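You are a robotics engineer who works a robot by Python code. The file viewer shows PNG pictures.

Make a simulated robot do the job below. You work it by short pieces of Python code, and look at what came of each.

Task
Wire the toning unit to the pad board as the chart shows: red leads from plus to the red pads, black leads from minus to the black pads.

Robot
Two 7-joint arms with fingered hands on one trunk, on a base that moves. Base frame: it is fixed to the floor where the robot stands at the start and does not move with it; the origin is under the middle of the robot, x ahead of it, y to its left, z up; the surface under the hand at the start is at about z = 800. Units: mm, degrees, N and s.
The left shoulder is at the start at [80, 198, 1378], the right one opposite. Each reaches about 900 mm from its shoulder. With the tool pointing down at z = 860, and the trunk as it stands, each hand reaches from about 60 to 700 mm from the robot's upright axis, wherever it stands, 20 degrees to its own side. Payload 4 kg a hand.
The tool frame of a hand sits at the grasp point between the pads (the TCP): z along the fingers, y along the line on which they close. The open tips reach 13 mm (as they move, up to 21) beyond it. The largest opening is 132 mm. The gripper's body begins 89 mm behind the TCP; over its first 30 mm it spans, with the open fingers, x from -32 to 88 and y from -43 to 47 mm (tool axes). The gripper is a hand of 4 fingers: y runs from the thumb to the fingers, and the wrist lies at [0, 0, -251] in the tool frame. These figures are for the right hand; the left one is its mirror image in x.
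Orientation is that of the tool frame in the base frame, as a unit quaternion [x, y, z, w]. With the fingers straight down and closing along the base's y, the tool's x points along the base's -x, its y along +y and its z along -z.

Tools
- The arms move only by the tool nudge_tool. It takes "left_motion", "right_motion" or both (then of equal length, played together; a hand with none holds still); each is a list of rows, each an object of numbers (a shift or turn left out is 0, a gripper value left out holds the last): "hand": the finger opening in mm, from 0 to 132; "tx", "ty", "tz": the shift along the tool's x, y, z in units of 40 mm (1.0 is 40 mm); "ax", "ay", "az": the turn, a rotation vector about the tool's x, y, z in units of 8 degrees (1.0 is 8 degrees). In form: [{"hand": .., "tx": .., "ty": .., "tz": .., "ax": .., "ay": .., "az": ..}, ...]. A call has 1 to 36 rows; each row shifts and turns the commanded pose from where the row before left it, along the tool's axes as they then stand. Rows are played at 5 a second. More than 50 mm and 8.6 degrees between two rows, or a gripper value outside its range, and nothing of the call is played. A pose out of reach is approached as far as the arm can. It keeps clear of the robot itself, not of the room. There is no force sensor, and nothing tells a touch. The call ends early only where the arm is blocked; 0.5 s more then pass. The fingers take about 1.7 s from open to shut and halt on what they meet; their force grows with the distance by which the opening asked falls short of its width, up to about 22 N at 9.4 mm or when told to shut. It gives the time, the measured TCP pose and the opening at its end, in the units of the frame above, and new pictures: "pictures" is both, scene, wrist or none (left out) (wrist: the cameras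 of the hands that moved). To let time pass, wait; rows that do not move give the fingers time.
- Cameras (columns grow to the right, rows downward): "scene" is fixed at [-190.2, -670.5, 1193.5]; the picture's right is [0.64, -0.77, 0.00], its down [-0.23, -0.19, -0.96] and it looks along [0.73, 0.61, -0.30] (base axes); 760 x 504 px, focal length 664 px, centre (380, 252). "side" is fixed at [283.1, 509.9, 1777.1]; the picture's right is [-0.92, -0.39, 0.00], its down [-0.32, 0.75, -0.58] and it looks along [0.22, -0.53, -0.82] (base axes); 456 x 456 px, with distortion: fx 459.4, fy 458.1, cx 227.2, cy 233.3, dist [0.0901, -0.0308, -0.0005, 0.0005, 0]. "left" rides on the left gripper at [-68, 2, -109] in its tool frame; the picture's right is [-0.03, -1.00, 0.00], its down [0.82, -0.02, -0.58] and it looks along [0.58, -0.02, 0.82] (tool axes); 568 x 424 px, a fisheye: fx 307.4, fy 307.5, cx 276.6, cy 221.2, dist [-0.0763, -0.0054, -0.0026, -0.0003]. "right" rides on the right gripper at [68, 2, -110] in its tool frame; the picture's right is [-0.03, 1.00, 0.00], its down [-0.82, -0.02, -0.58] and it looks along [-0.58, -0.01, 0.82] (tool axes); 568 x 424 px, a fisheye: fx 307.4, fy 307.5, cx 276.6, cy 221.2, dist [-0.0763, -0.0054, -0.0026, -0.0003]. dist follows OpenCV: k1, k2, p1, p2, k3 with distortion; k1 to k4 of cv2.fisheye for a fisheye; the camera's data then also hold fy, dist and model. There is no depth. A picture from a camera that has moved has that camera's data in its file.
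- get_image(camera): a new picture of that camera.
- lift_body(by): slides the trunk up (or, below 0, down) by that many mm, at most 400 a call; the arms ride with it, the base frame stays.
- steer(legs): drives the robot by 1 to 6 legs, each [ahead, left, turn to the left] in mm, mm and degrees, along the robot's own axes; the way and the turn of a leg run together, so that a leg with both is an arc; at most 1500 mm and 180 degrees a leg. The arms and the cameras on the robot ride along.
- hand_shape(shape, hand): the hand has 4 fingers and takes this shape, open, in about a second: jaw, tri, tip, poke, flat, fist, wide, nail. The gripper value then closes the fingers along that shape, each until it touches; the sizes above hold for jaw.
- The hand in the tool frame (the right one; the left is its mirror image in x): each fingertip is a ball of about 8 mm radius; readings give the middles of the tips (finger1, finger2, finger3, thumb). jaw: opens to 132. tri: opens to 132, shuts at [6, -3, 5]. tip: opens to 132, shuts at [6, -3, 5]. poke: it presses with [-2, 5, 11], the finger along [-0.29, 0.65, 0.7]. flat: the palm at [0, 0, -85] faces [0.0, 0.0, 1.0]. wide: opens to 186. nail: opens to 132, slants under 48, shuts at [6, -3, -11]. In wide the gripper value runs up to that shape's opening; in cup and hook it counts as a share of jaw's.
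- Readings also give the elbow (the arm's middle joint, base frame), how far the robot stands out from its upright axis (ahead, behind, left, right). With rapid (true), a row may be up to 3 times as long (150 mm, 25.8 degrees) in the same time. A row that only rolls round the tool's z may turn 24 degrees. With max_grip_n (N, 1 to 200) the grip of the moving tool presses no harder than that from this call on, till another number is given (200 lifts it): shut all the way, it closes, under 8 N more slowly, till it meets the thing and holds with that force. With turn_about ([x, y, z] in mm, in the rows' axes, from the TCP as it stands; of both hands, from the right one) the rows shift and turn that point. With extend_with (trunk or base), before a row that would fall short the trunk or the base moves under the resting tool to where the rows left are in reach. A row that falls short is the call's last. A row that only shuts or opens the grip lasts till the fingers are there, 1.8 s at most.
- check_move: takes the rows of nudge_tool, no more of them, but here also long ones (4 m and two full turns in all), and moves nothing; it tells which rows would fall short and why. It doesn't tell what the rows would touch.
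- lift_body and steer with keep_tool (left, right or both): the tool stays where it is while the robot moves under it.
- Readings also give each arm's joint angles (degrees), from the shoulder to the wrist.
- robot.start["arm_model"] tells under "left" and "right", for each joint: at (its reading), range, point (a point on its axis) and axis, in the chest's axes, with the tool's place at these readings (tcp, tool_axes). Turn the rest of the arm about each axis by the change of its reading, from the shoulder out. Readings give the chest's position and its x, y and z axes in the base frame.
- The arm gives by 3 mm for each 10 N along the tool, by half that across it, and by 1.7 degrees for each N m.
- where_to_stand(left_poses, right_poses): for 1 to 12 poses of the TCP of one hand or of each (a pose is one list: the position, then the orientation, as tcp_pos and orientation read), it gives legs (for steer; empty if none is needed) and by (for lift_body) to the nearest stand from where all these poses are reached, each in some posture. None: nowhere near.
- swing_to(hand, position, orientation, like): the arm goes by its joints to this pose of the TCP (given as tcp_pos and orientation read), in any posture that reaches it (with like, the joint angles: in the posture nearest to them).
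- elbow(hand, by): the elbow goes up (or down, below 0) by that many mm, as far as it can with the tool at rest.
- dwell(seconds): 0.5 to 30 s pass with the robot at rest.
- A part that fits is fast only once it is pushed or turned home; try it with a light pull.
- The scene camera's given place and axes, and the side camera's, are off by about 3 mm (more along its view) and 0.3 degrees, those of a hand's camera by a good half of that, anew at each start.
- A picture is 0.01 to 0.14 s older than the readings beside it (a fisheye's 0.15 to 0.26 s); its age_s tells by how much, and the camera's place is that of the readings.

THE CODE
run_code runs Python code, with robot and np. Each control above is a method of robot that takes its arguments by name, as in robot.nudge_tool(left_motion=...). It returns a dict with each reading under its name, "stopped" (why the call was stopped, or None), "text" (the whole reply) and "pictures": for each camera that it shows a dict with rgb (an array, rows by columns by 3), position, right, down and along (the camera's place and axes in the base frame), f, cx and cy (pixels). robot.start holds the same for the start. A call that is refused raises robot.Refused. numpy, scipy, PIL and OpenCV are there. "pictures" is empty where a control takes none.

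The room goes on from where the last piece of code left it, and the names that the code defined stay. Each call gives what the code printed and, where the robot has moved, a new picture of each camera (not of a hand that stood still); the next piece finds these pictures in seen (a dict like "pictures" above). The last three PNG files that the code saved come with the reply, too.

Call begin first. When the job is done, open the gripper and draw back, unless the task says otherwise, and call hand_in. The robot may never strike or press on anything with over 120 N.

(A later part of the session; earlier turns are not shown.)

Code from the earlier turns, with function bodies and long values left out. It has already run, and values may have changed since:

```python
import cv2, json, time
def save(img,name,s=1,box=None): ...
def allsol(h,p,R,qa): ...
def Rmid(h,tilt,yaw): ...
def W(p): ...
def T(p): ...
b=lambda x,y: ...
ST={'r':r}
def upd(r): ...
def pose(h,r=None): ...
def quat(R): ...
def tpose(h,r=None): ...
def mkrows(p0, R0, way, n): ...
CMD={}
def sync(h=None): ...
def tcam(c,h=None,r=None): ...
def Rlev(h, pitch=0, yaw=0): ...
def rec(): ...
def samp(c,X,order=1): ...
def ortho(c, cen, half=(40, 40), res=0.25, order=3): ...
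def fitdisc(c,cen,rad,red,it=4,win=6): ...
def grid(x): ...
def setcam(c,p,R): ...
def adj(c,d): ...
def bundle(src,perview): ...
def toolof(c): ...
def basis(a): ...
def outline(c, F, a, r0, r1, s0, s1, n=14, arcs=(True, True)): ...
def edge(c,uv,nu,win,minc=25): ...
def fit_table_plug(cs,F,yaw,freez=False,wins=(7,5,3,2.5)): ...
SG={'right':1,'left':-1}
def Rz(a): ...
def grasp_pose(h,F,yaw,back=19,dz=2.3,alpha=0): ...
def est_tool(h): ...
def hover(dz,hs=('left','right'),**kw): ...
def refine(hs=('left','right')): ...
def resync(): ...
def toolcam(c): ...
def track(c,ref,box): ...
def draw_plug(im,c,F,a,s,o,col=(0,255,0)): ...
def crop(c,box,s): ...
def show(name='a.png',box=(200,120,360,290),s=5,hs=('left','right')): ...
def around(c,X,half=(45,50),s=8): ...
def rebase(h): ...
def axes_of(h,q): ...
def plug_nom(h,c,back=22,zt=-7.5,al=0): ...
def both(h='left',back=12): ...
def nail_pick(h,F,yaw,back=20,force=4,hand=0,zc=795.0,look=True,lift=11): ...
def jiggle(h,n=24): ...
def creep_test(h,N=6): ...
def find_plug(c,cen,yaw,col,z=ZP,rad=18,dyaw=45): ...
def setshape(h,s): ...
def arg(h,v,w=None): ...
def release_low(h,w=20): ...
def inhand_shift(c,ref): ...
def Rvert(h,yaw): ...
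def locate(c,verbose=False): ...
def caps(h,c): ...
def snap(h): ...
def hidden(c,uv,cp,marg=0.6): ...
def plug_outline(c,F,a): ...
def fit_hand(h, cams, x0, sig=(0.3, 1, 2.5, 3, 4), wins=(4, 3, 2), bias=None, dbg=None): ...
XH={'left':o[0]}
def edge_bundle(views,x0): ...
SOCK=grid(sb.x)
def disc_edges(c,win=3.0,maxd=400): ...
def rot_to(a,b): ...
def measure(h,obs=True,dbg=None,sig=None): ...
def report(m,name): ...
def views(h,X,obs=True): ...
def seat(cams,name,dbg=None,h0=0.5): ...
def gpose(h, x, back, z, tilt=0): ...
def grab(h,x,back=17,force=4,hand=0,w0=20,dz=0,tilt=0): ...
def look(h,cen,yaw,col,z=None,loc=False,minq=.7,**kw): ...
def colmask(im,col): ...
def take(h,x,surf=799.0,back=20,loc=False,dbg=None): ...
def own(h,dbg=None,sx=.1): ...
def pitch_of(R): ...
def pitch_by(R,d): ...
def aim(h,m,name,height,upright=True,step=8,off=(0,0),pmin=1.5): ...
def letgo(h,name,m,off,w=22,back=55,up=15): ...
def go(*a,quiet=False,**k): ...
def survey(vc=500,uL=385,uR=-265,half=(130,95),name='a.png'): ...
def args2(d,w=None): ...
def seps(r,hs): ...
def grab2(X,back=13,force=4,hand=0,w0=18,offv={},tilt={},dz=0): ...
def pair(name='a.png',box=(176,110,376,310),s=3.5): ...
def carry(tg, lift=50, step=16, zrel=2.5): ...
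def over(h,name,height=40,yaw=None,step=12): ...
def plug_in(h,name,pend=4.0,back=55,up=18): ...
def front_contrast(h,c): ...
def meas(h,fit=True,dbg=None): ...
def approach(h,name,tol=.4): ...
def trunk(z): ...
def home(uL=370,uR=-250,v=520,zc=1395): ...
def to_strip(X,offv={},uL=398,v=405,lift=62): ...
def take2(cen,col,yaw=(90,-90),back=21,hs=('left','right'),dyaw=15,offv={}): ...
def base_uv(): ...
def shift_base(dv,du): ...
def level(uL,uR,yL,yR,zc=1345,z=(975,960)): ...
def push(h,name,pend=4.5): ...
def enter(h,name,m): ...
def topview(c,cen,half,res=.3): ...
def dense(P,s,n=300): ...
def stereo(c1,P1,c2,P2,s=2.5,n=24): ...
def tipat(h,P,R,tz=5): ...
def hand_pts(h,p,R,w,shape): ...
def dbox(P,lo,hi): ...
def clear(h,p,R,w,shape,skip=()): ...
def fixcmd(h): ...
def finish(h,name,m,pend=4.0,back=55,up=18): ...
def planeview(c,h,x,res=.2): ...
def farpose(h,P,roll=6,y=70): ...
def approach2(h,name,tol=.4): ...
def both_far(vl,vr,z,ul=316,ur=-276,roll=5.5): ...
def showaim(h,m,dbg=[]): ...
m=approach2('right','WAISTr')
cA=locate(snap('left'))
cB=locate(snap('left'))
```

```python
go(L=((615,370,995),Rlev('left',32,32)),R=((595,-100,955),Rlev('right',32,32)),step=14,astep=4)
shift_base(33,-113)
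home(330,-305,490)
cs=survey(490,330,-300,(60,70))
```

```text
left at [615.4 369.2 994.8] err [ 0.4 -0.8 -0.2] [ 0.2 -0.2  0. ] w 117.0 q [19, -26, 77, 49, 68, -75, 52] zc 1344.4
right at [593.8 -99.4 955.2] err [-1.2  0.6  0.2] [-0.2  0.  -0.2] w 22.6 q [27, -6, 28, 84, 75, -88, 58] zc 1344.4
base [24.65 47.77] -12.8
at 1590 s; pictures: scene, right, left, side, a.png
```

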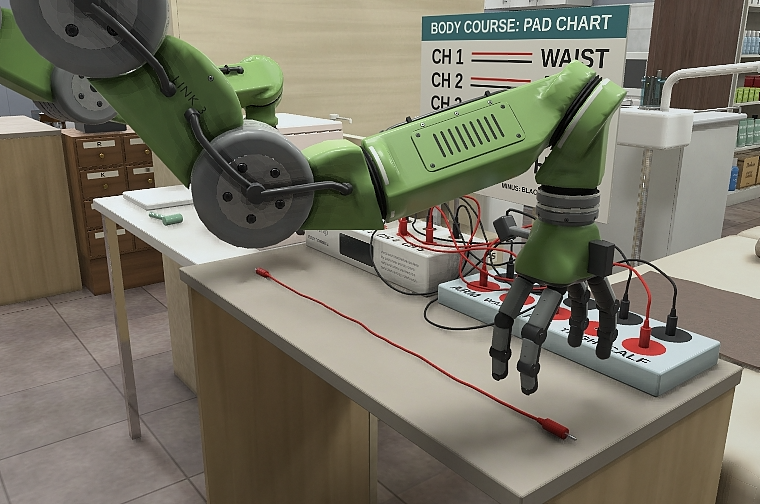

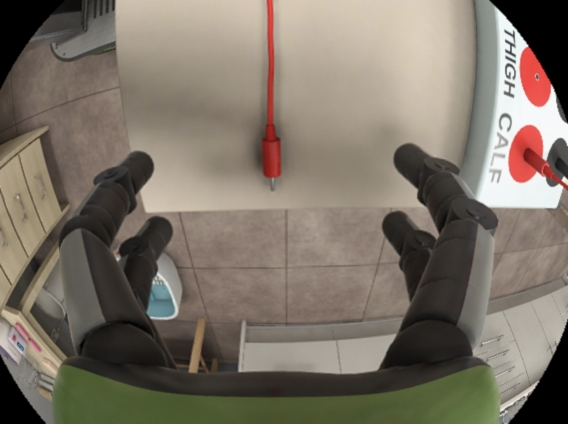

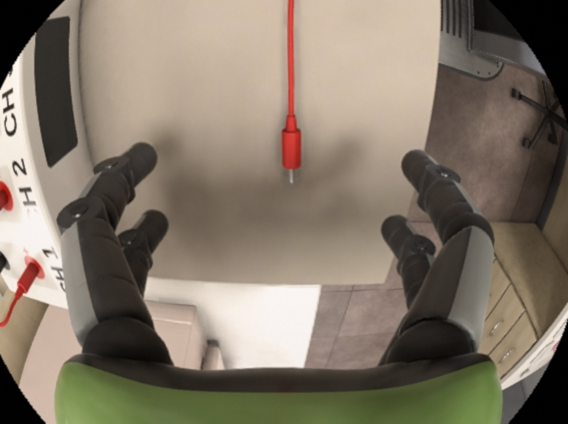

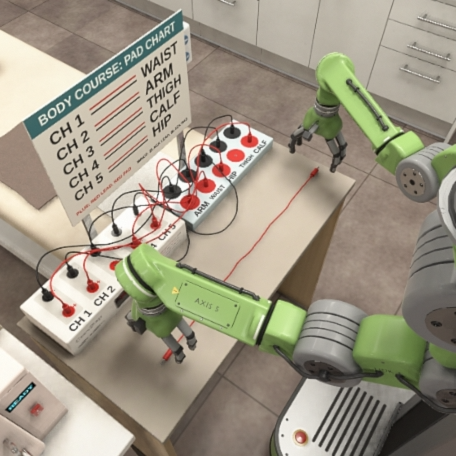

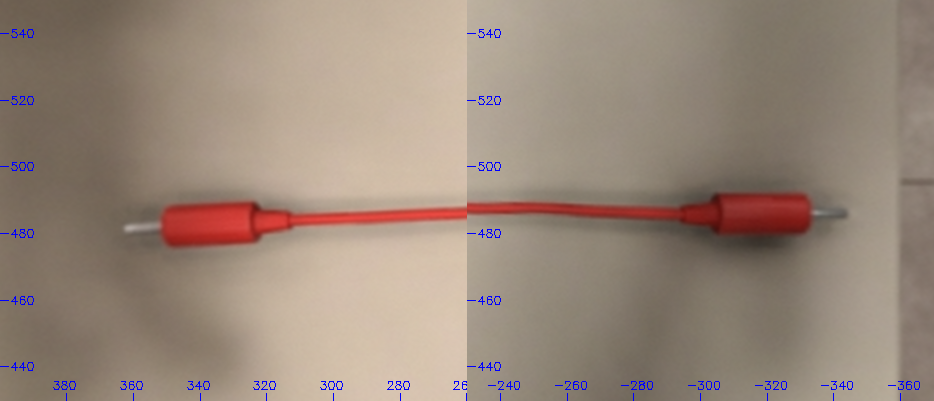

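```python
take2({'left':(483,337),'right':(486,-318)},'r',yaw=(93,-90),dyaw=9)
sp=seps(ST['r'],SG); print(sp); assert all(22<sp[h][0]<27 for h in SG)
level(295,-170,14,14)
shift_base(-34,-28)
dbg=[]; own('left',dbg); own('right',dbg)
Rl=Rlev('left',4,9); Rr=Rlev('right',5,10)
pL,_=over('left','3r',32,9)
go(L=[((655,262,965),Rl),(pL-[5,0,0],Rl)],R=[((625,-208,955),Rr),((660,-212,950),Rr)],step=9,astep=3,hold=2)
own('left',dbg); save(np.hstack(dbg),'b.png',.6)
c=locate(snap('left')); save(c['rgb'],'a.png',2); print(c['nedge'],clear('left',*CMD['left'],3,'nail'),front_contrast('left',c))
```

```text
left plug [482.17 349.48 805.    92.9 ] True 1.0 0.36 d [ 1.88 -0.5   0.96]
right plug [ 485.8  -330.03  805.    -89.81] True 1.0 0.16 d [-0.94  0.33  0.78]
z before {'left': np.float64(0.7), 'right': np.float64(1.0)} after {'left': np.float64(0.7), 'right': np.float64(1.2)} A,B {'left': (25.3, 15.1), 'right': (23.7, 13.7)}
left in hand [37.66  0.33 -8.41 -0.24  0.02] [26]
right in hand [-38.26   1.11  -8.42   3.13  -0.01] [25]
left in hand [37.65  0.35 -7.86 -0.36  3.38] [35] pinch z -9.02
right in hand [-38.24   0.99  -7.51   2.44   4.03] [33] pinch z -8.93
{'right': (23.7, 13.7), 'left': (25.3, 16.1)}
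left at [629.1 295.6 975.6] err [-0.9  0.6  0.6] [-0.2 -0.2  0.3] w 3.8 q [21, -35, 59, 62, 94, -41, 13] zc 1345.3
right at [ 629.5 -169.8  962.1] err [-0.5  0.2  2.1] [ 0.1 -0.3 -0.1] w 2.1 q [16, -18, 20, 91, 80, -36, 27] zc 1345.3
base [-15.99  19.91] -12.3
left in hand [37.63  0.44 -7.58 -0.23  3.59] [35] pinch z -8.81
right in hand [-38.23   0.75  -6.51   2.11   4.41] [30] pinch z -8.07
left at [701.4 256.1 955. ] err [ 0.5 -1.1  0.1] [-0.2 -0.  -0.3] w 3.8 q [12, -7, 37, 52, 106, -25, -6] zc 1345.3
right at [ 660.1 -213.1  950.5] err [ 0.1 -1.1  0.5] [ 0.  -0.2 -0.2] w 2.1 q [12, -4, 13, 80, 88, -26, 14] zc 1345.3
left in hand [37.62  0.44 -6.87 -0.23  3.8 ] [32] pinch z -8.18
139 {} (np.float32(53.065514), np.float32(68.50391))
at 1620 s; pictures: scene, right, left, side, b.png, a.png
```

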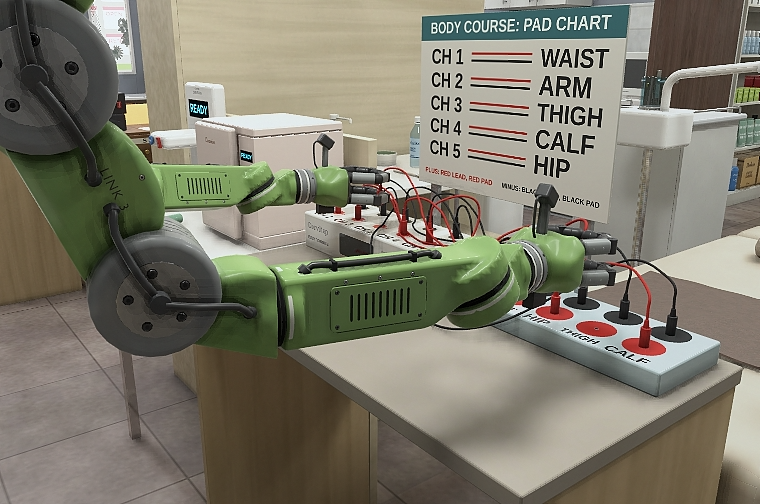

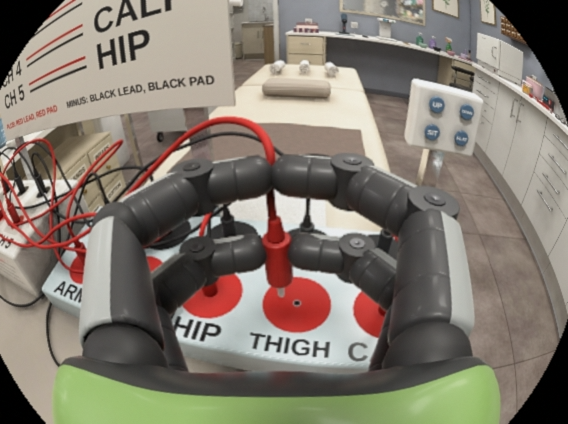

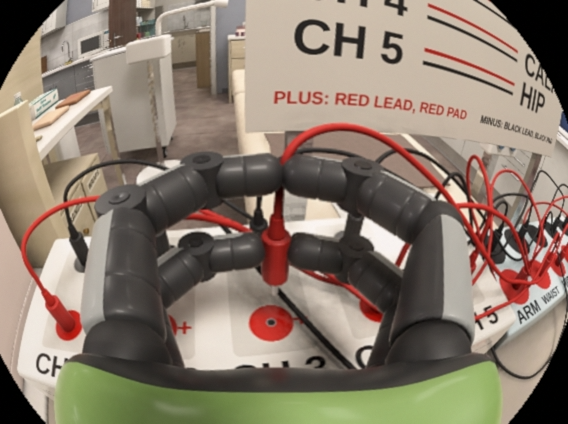

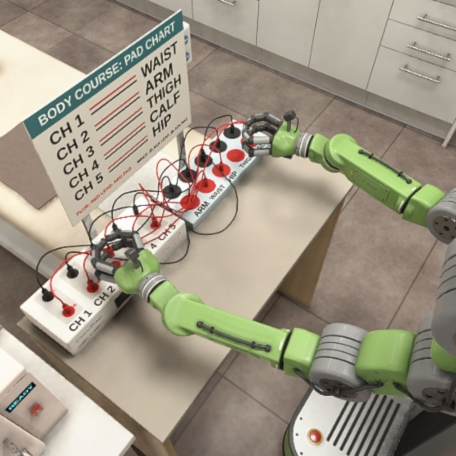

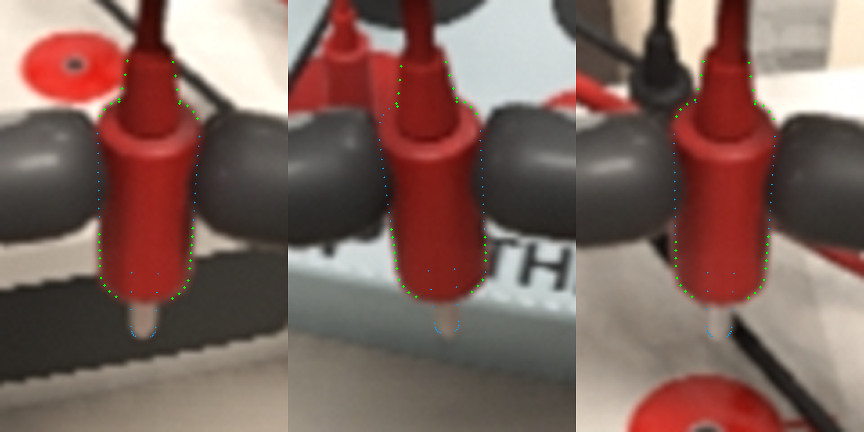

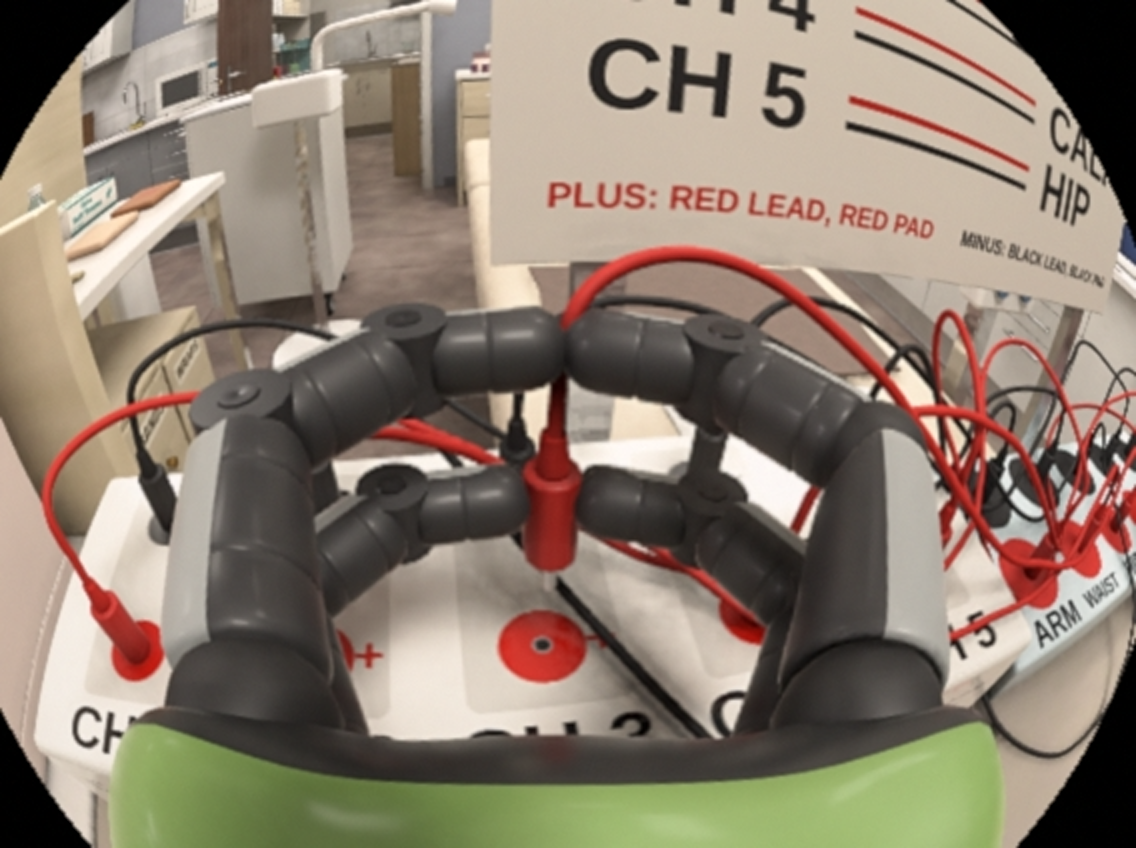

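```python
m=approach2('left','3r'); showaim('left',m); print(clear('left',*CMD['left'],3,'nail'))
```

```text
tip-sock [-0.1  -1.41 30.32] tilt [-0.29 -0.44] x [37.62  0.44 -6.87 -0.23  3.8 ] None 139
tip-sock [-0.1  -0.17  2.45] tilt [0.09 0.38] x [37.62  0.44 -6.87 -0.23  3.8 ] None 196
{'2r': 14.6, '4r': 21.4}
at 1624 s; pictures: scene, left, side, b.png
```

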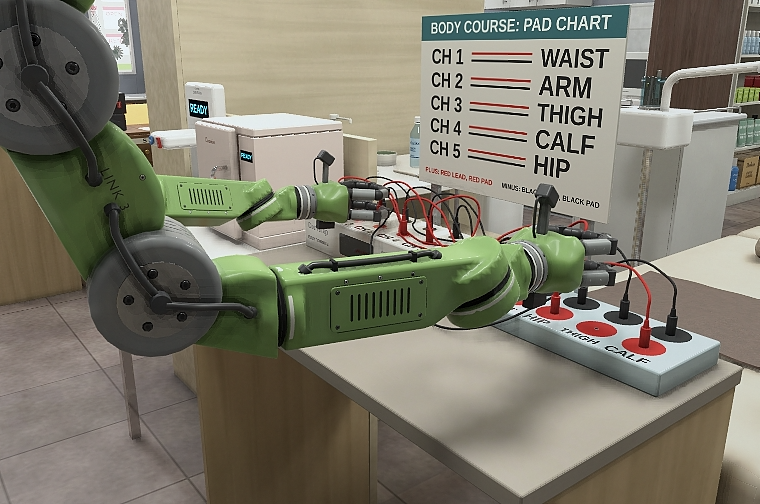

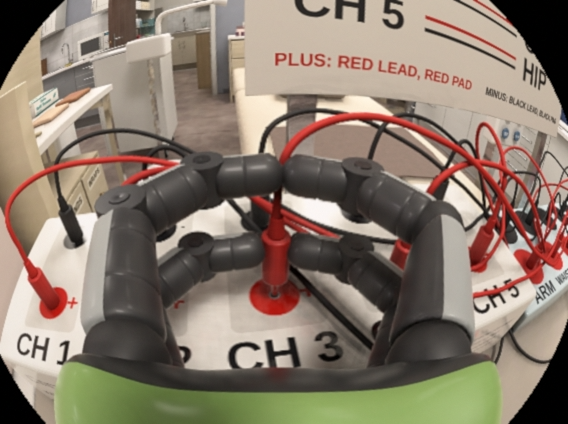

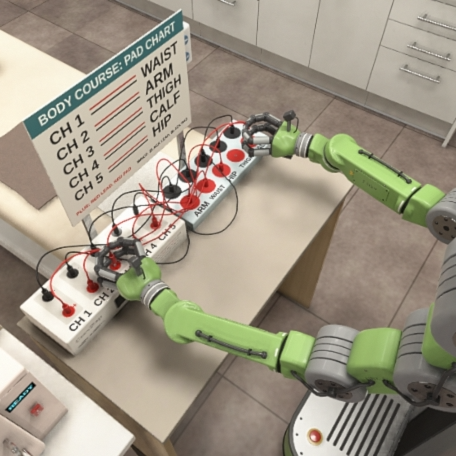

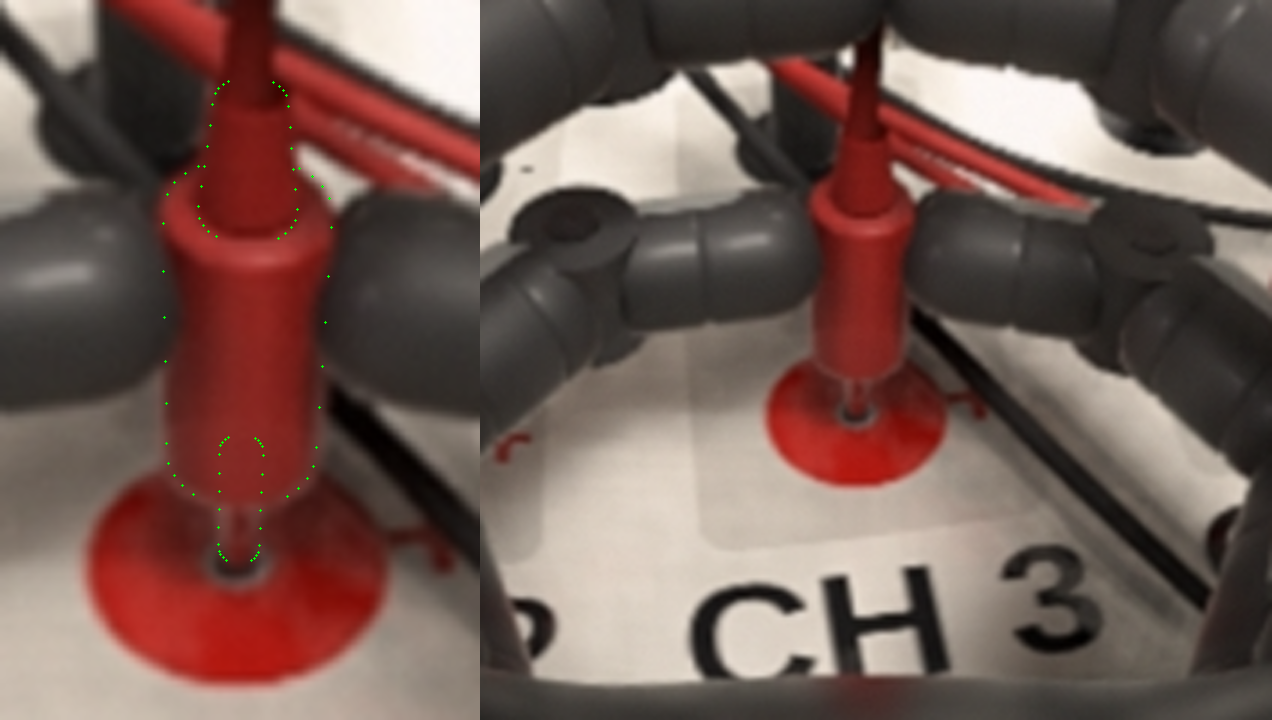

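```python
save(finish('left','3r',m),'a.png')
go(L=((620,280,975),Rlev('left',20,22)),step=12,astep=3)
dbg=[]
p1,R1=over('right','THIGHr',44)
go(R=[(p1-[12,0,-4],R1),(p1,R1)],step=8,hold=1,quiet=True); own('right',dbg)
go(R=over('right','THIGHr',35),step=8,hold=1,quiet=True); own('right',dbg)
c=locate(snap('right')); save(c['rgb'],'c.png',2); print(c['nedge'],clear('right',*CMD['right'],3,'nail'),front_contrast('right',c)); save(np.hstack(dbg),'b.png',.6)
```

```text
enter: rigid tip-sock [ 0.62  0.38 -3.05] refit [ 0.02  0.29 -3.02] [-0.   -0.07 -0.35 -0.45 -1.02]
push (depth,lag): [(5.8, 1.0), (7.5, 1.9), (8.2, 3.6), (9.4, 4.9), (12.3, 4.5), (13.4, 4.9), (13.8, 6.0)]
light pull: rose 0.64
seat 3r [-0.16  1.11 -0.48 -0.04 -0.07] [51]
left at [622.2 281.1 974.4] err [ 2.2  1.1 -0.6] [-0.   0.2  0.3] w 20.9 q [24, -25, 63, 54, 77, -59, 36] zc 1349.8
right in hand [-38.23   1.28  -6.89   2.99   3.51] [32] pinch z -8.13
right in hand [-38.22   0.75  -6.72   2.07   3.29] [33] pinch z -7.88
162 {} (np.float32(64.15473), np.float32(77.79898))
at 1644 s; pictures: scene, right, left, side, a.png, c.png, b.png
```

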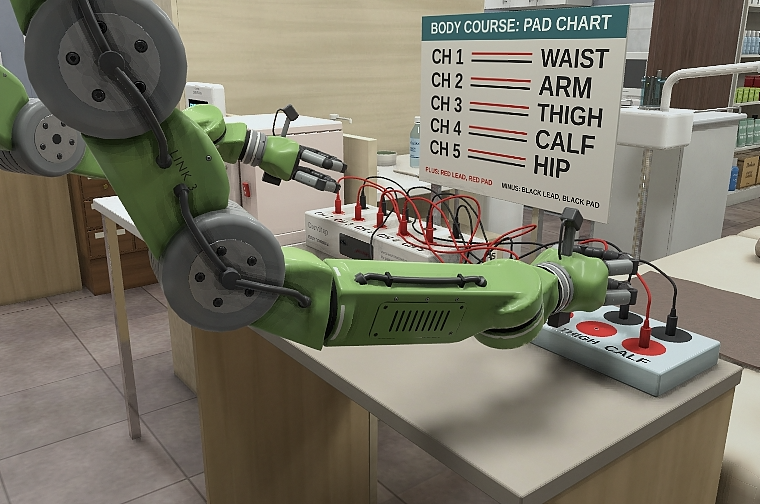

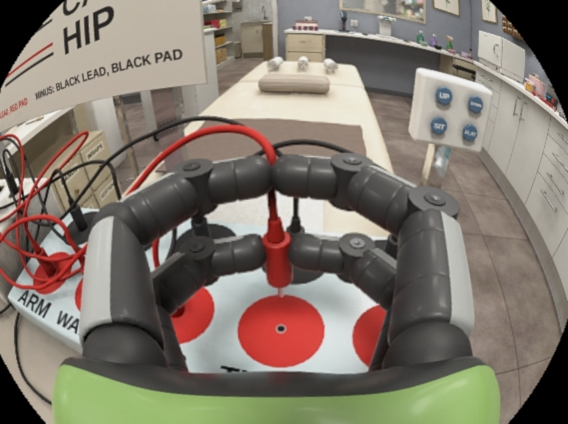

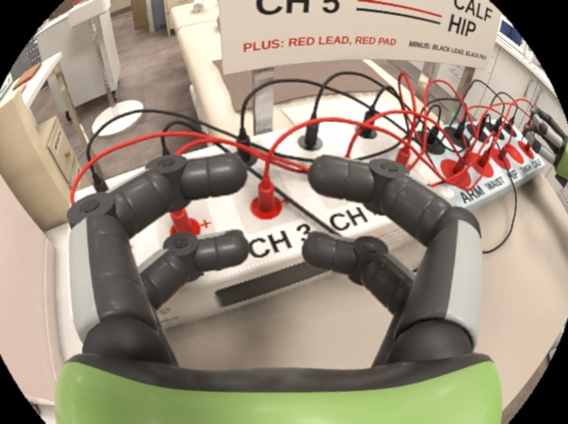

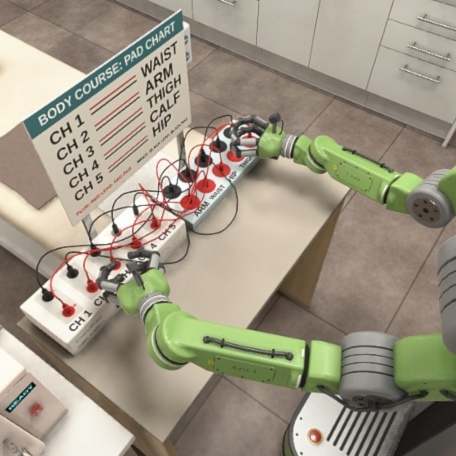

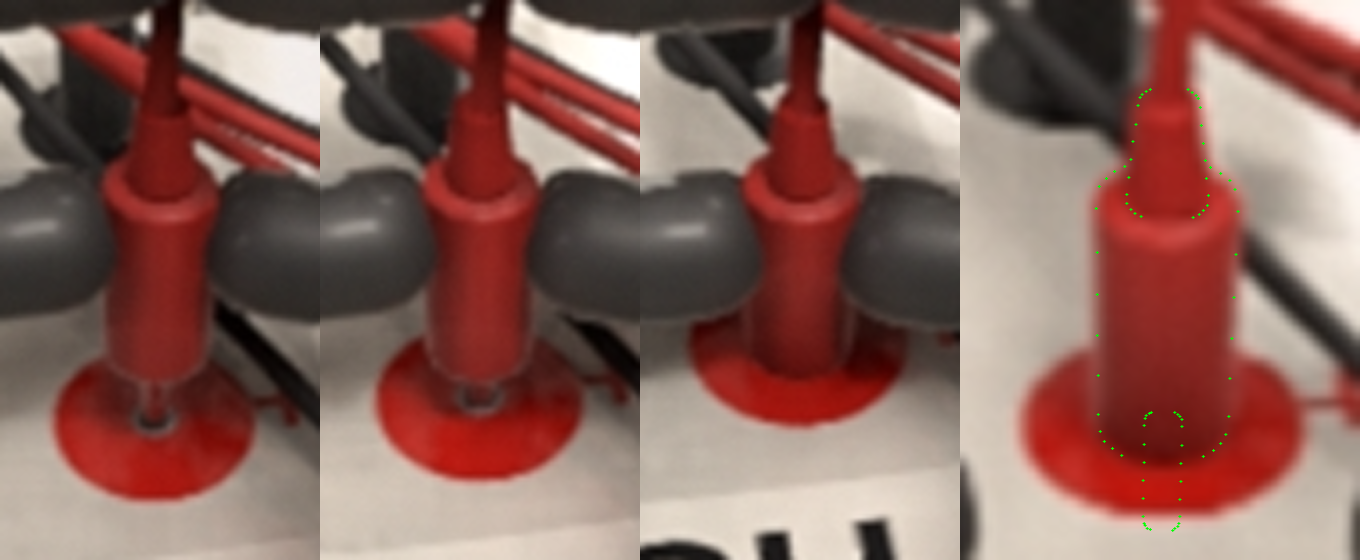

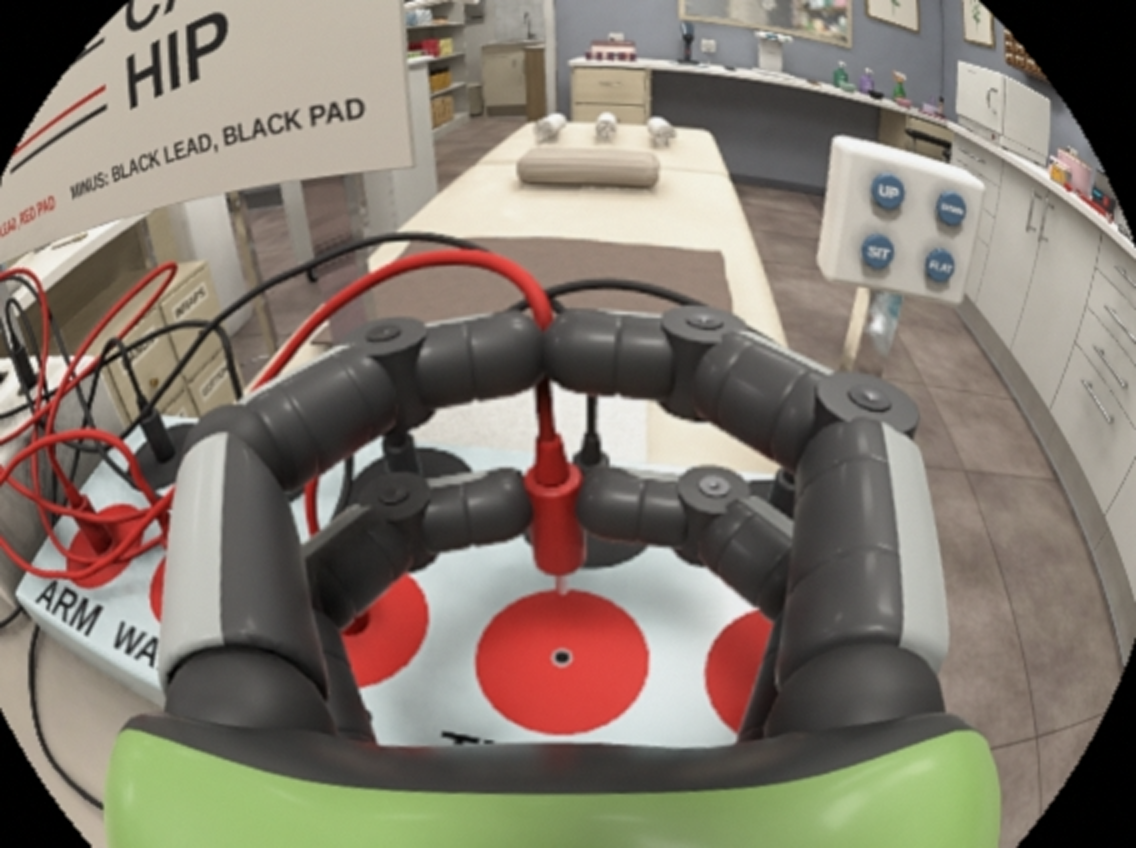

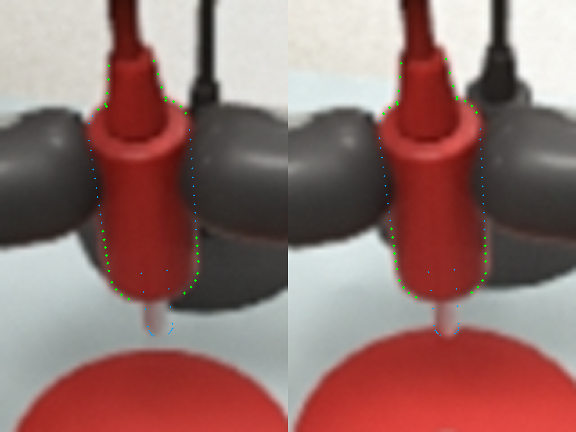

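```python
m=approach2('right','THIGHr'); showaim('right',m); print(clear('right',*CMD['right'],3,'nail'))
```

```text
tip-sock [ 1.49 -0.33 34.07] tilt [-1.17 -2.33] x [-38.22   0.75  -6.72   2.07   3.29] None 162
tip-sock [-0.13  0.92  2.76] tilt [-0.19  0.06] x [-38.22   0.75  -6.72   2.07   3.29] None 179
{'HIPr': 22.0, 'CALFr': 13.2}
at 1649 s; pictures: scene, right, side, b.png
```

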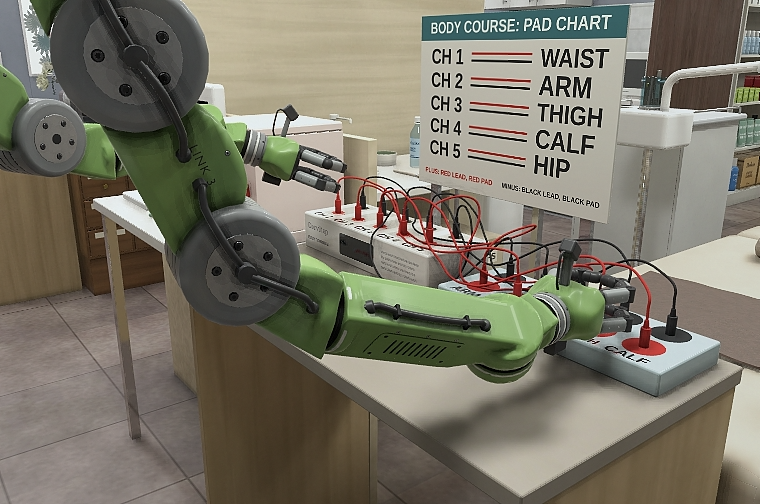

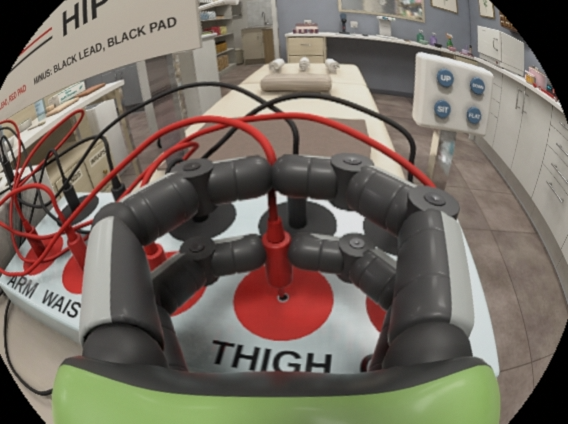

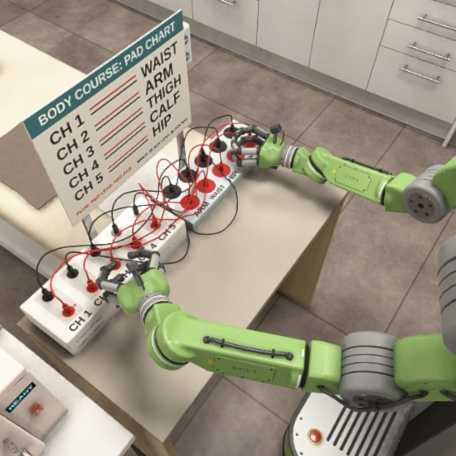

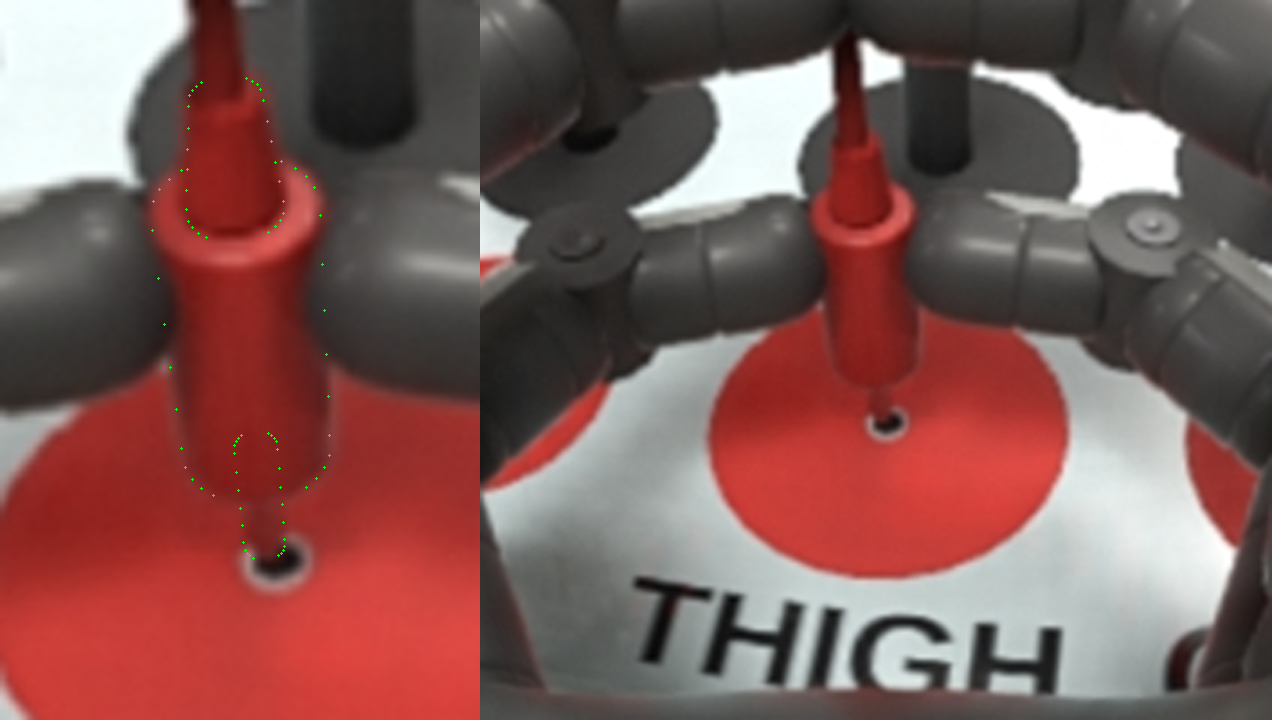

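```python
for i in range(4):
    e=m['tip']-SOCK['THIGHr']
    if np.hypot(e[0],e[1])<.45: break
    go(R=(CMD['right'][0]-[e[0]*.55,e[1]*.55,0],None),step=2,hold=2,quiet=True); m=meas('right',False); report(m,'THIGHr')
e=m['tip']-SOCK['THIGHr']; assert np.hypot(e[0],e[1])<.9
save(finish('right','THIGHr',m),'a.png')
```

```text
tip-sock [-0.34  0.41  1.57] tilt [-0.21  0.06] x [-38.22   0.75  -6.72   2.07   3.29] None 166
tip-sock [-0.18 -0.04  1.62] tilt [-0.19  0.06] x [-38.22   0.75  -6.72   2.07   3.29] None 173
enter: rigid tip-sock [ 0.4   0.1  -2.91] refit [ 0.7   0.01 -2.92] [ 0.    0.06  0.45  0.34 -0.69]
push (depth,lag): [(5.2, 1.2), (7.0, 1.9), (8.3, 3.2), (9.3, 4.7), (12.6, 3.8), (13.4, 4.5), (13.7, 5.8)]
light pull: rose 0.8
seat THIGHr [ 0.13 -0.06 -0.27 -0.09  0.13] [56]
at 1666 s; pictures: scene, right, side, a.png
```

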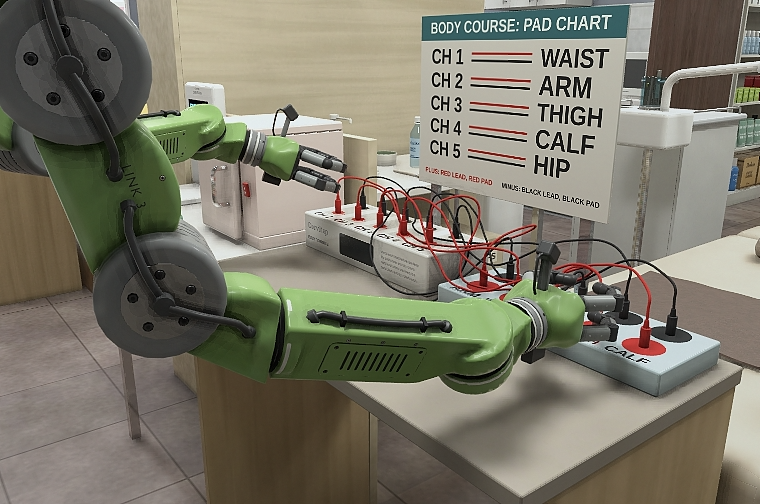

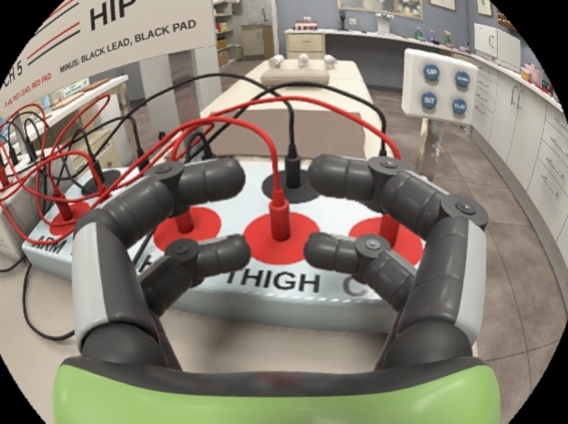

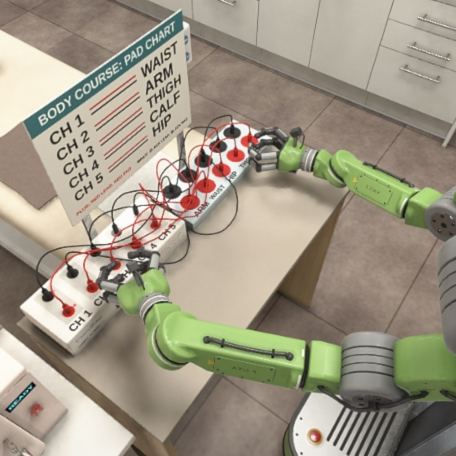

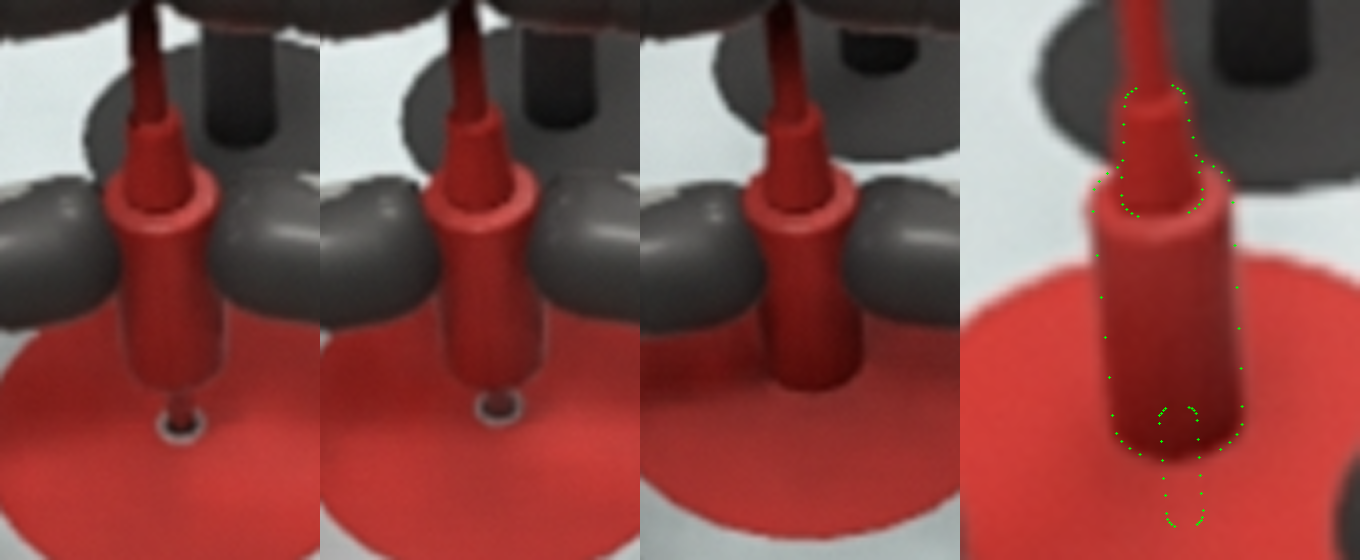

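```python
go(R=((595,-225,925),Rlev('right',10,14)),step=12,astep=4,quiet=True)
go(L=((612,345,975),Rlev('left',14,14)),R=(None,None),wl=125,wr=125,step=12,astep=4,hold=8,quiet=True)
V={'L1':locate(snap('left')),'R1':locate(snap('right'))}
go(L=((612,185,975),Rlev('left',16,22)),R=((595,-70,930),Rlev('right',14,26)),step=14,astep=4,hold=3,quiet=True)
V['L2']=locate(snap('left')); V['R2']=locate(snap('right'))
use={'1':'L1','2':'L1','3':'L2','4':'L2','5':'L2','ARM':'R2','WAIST':'R2','HIP':'R1','THIGH':'R1','CALF':'R1'}
rows=[]
for col in 'br':
    ims=[]
    for k,vw in use.items():
        n=k+col; c=V[vw]; x,ne=seat([c],n,h0=1.0); X=SOCK[n]
        im,o=around(c,X+[0,0,16],(20,32),4); im=cv2.resize(im,(160,256),interpolation=cv2.INTER_CUBIC).copy(); cv2.putText(im,n,(2,14),0,.5,(0,200,0),2); ims.append(im); print(n,'gap',round(x[0],2),'tilt',x[1:3].round(1),ne,c['nedge'])
    rows.append(np.hstack(ims))
save(np.vstack(rows),'a.png'); save(np.vstack([np.hstack([V['L1']['rgb'],V['L2']['rgb']]),np.hstack([V['R2']['rgb'],V['R1']['rgb']])]),'b.png',1.4)
```

```text
1b gap -0.74 tilt [ 0.2 -0.1] [46] 314
2b gap -0.15 tilt [ 1.2 -0.2] [55] 314
3b gap -0.62 tilt [ 0.  -0.2] [37] 299
4b gap 0.87 tilt [ 0.1 -0.2] [52] 299
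5b gap 4.0 tilt [-0.3  1. ] [53] 299
ARMb gap -0.1 tilt [1.  0.5] [49] 383
WAISTb gap -0.82 tilt [-0.1  0. ] [56] 383
HIPb gap 0.04 tilt [0.6 0.3] [56] 358
THIGHb gap -0.33 tilt [0.7 0.8] [56] 358
CALFb gap -0.09 tilt [ 1.  -0.1] [56] 358
1r gap -0.08 tilt [1.5 0.4] [56] 314
2r gap -0.07 tilt [ 1.7 -0.3] [56] 314
3r gap -0.27 tilt [-0.   0.5] [16] 299
4r gap 2.12 tilt [-0.8 -0.2] [51] 299
5r gap 1.62 tilt [0.2 0.1] [55] 299
ARMr gap -0.19 tilt [1.1 1. ] [55] 383
WAISTr gap 0.04 tilt [-0.5  0.2] [55] 383
HIPr gap 0.24 tilt [-0.8  0. ] [56] 358
THIGHr gap 0.07 tilt [ 0.7 -0.2] [56] 358
CALFr gap 0.06 tilt [ 0.4 -0.5] [56] 358
at 1673 s; pictures: scene, right, left, side, a.png, b.png
```

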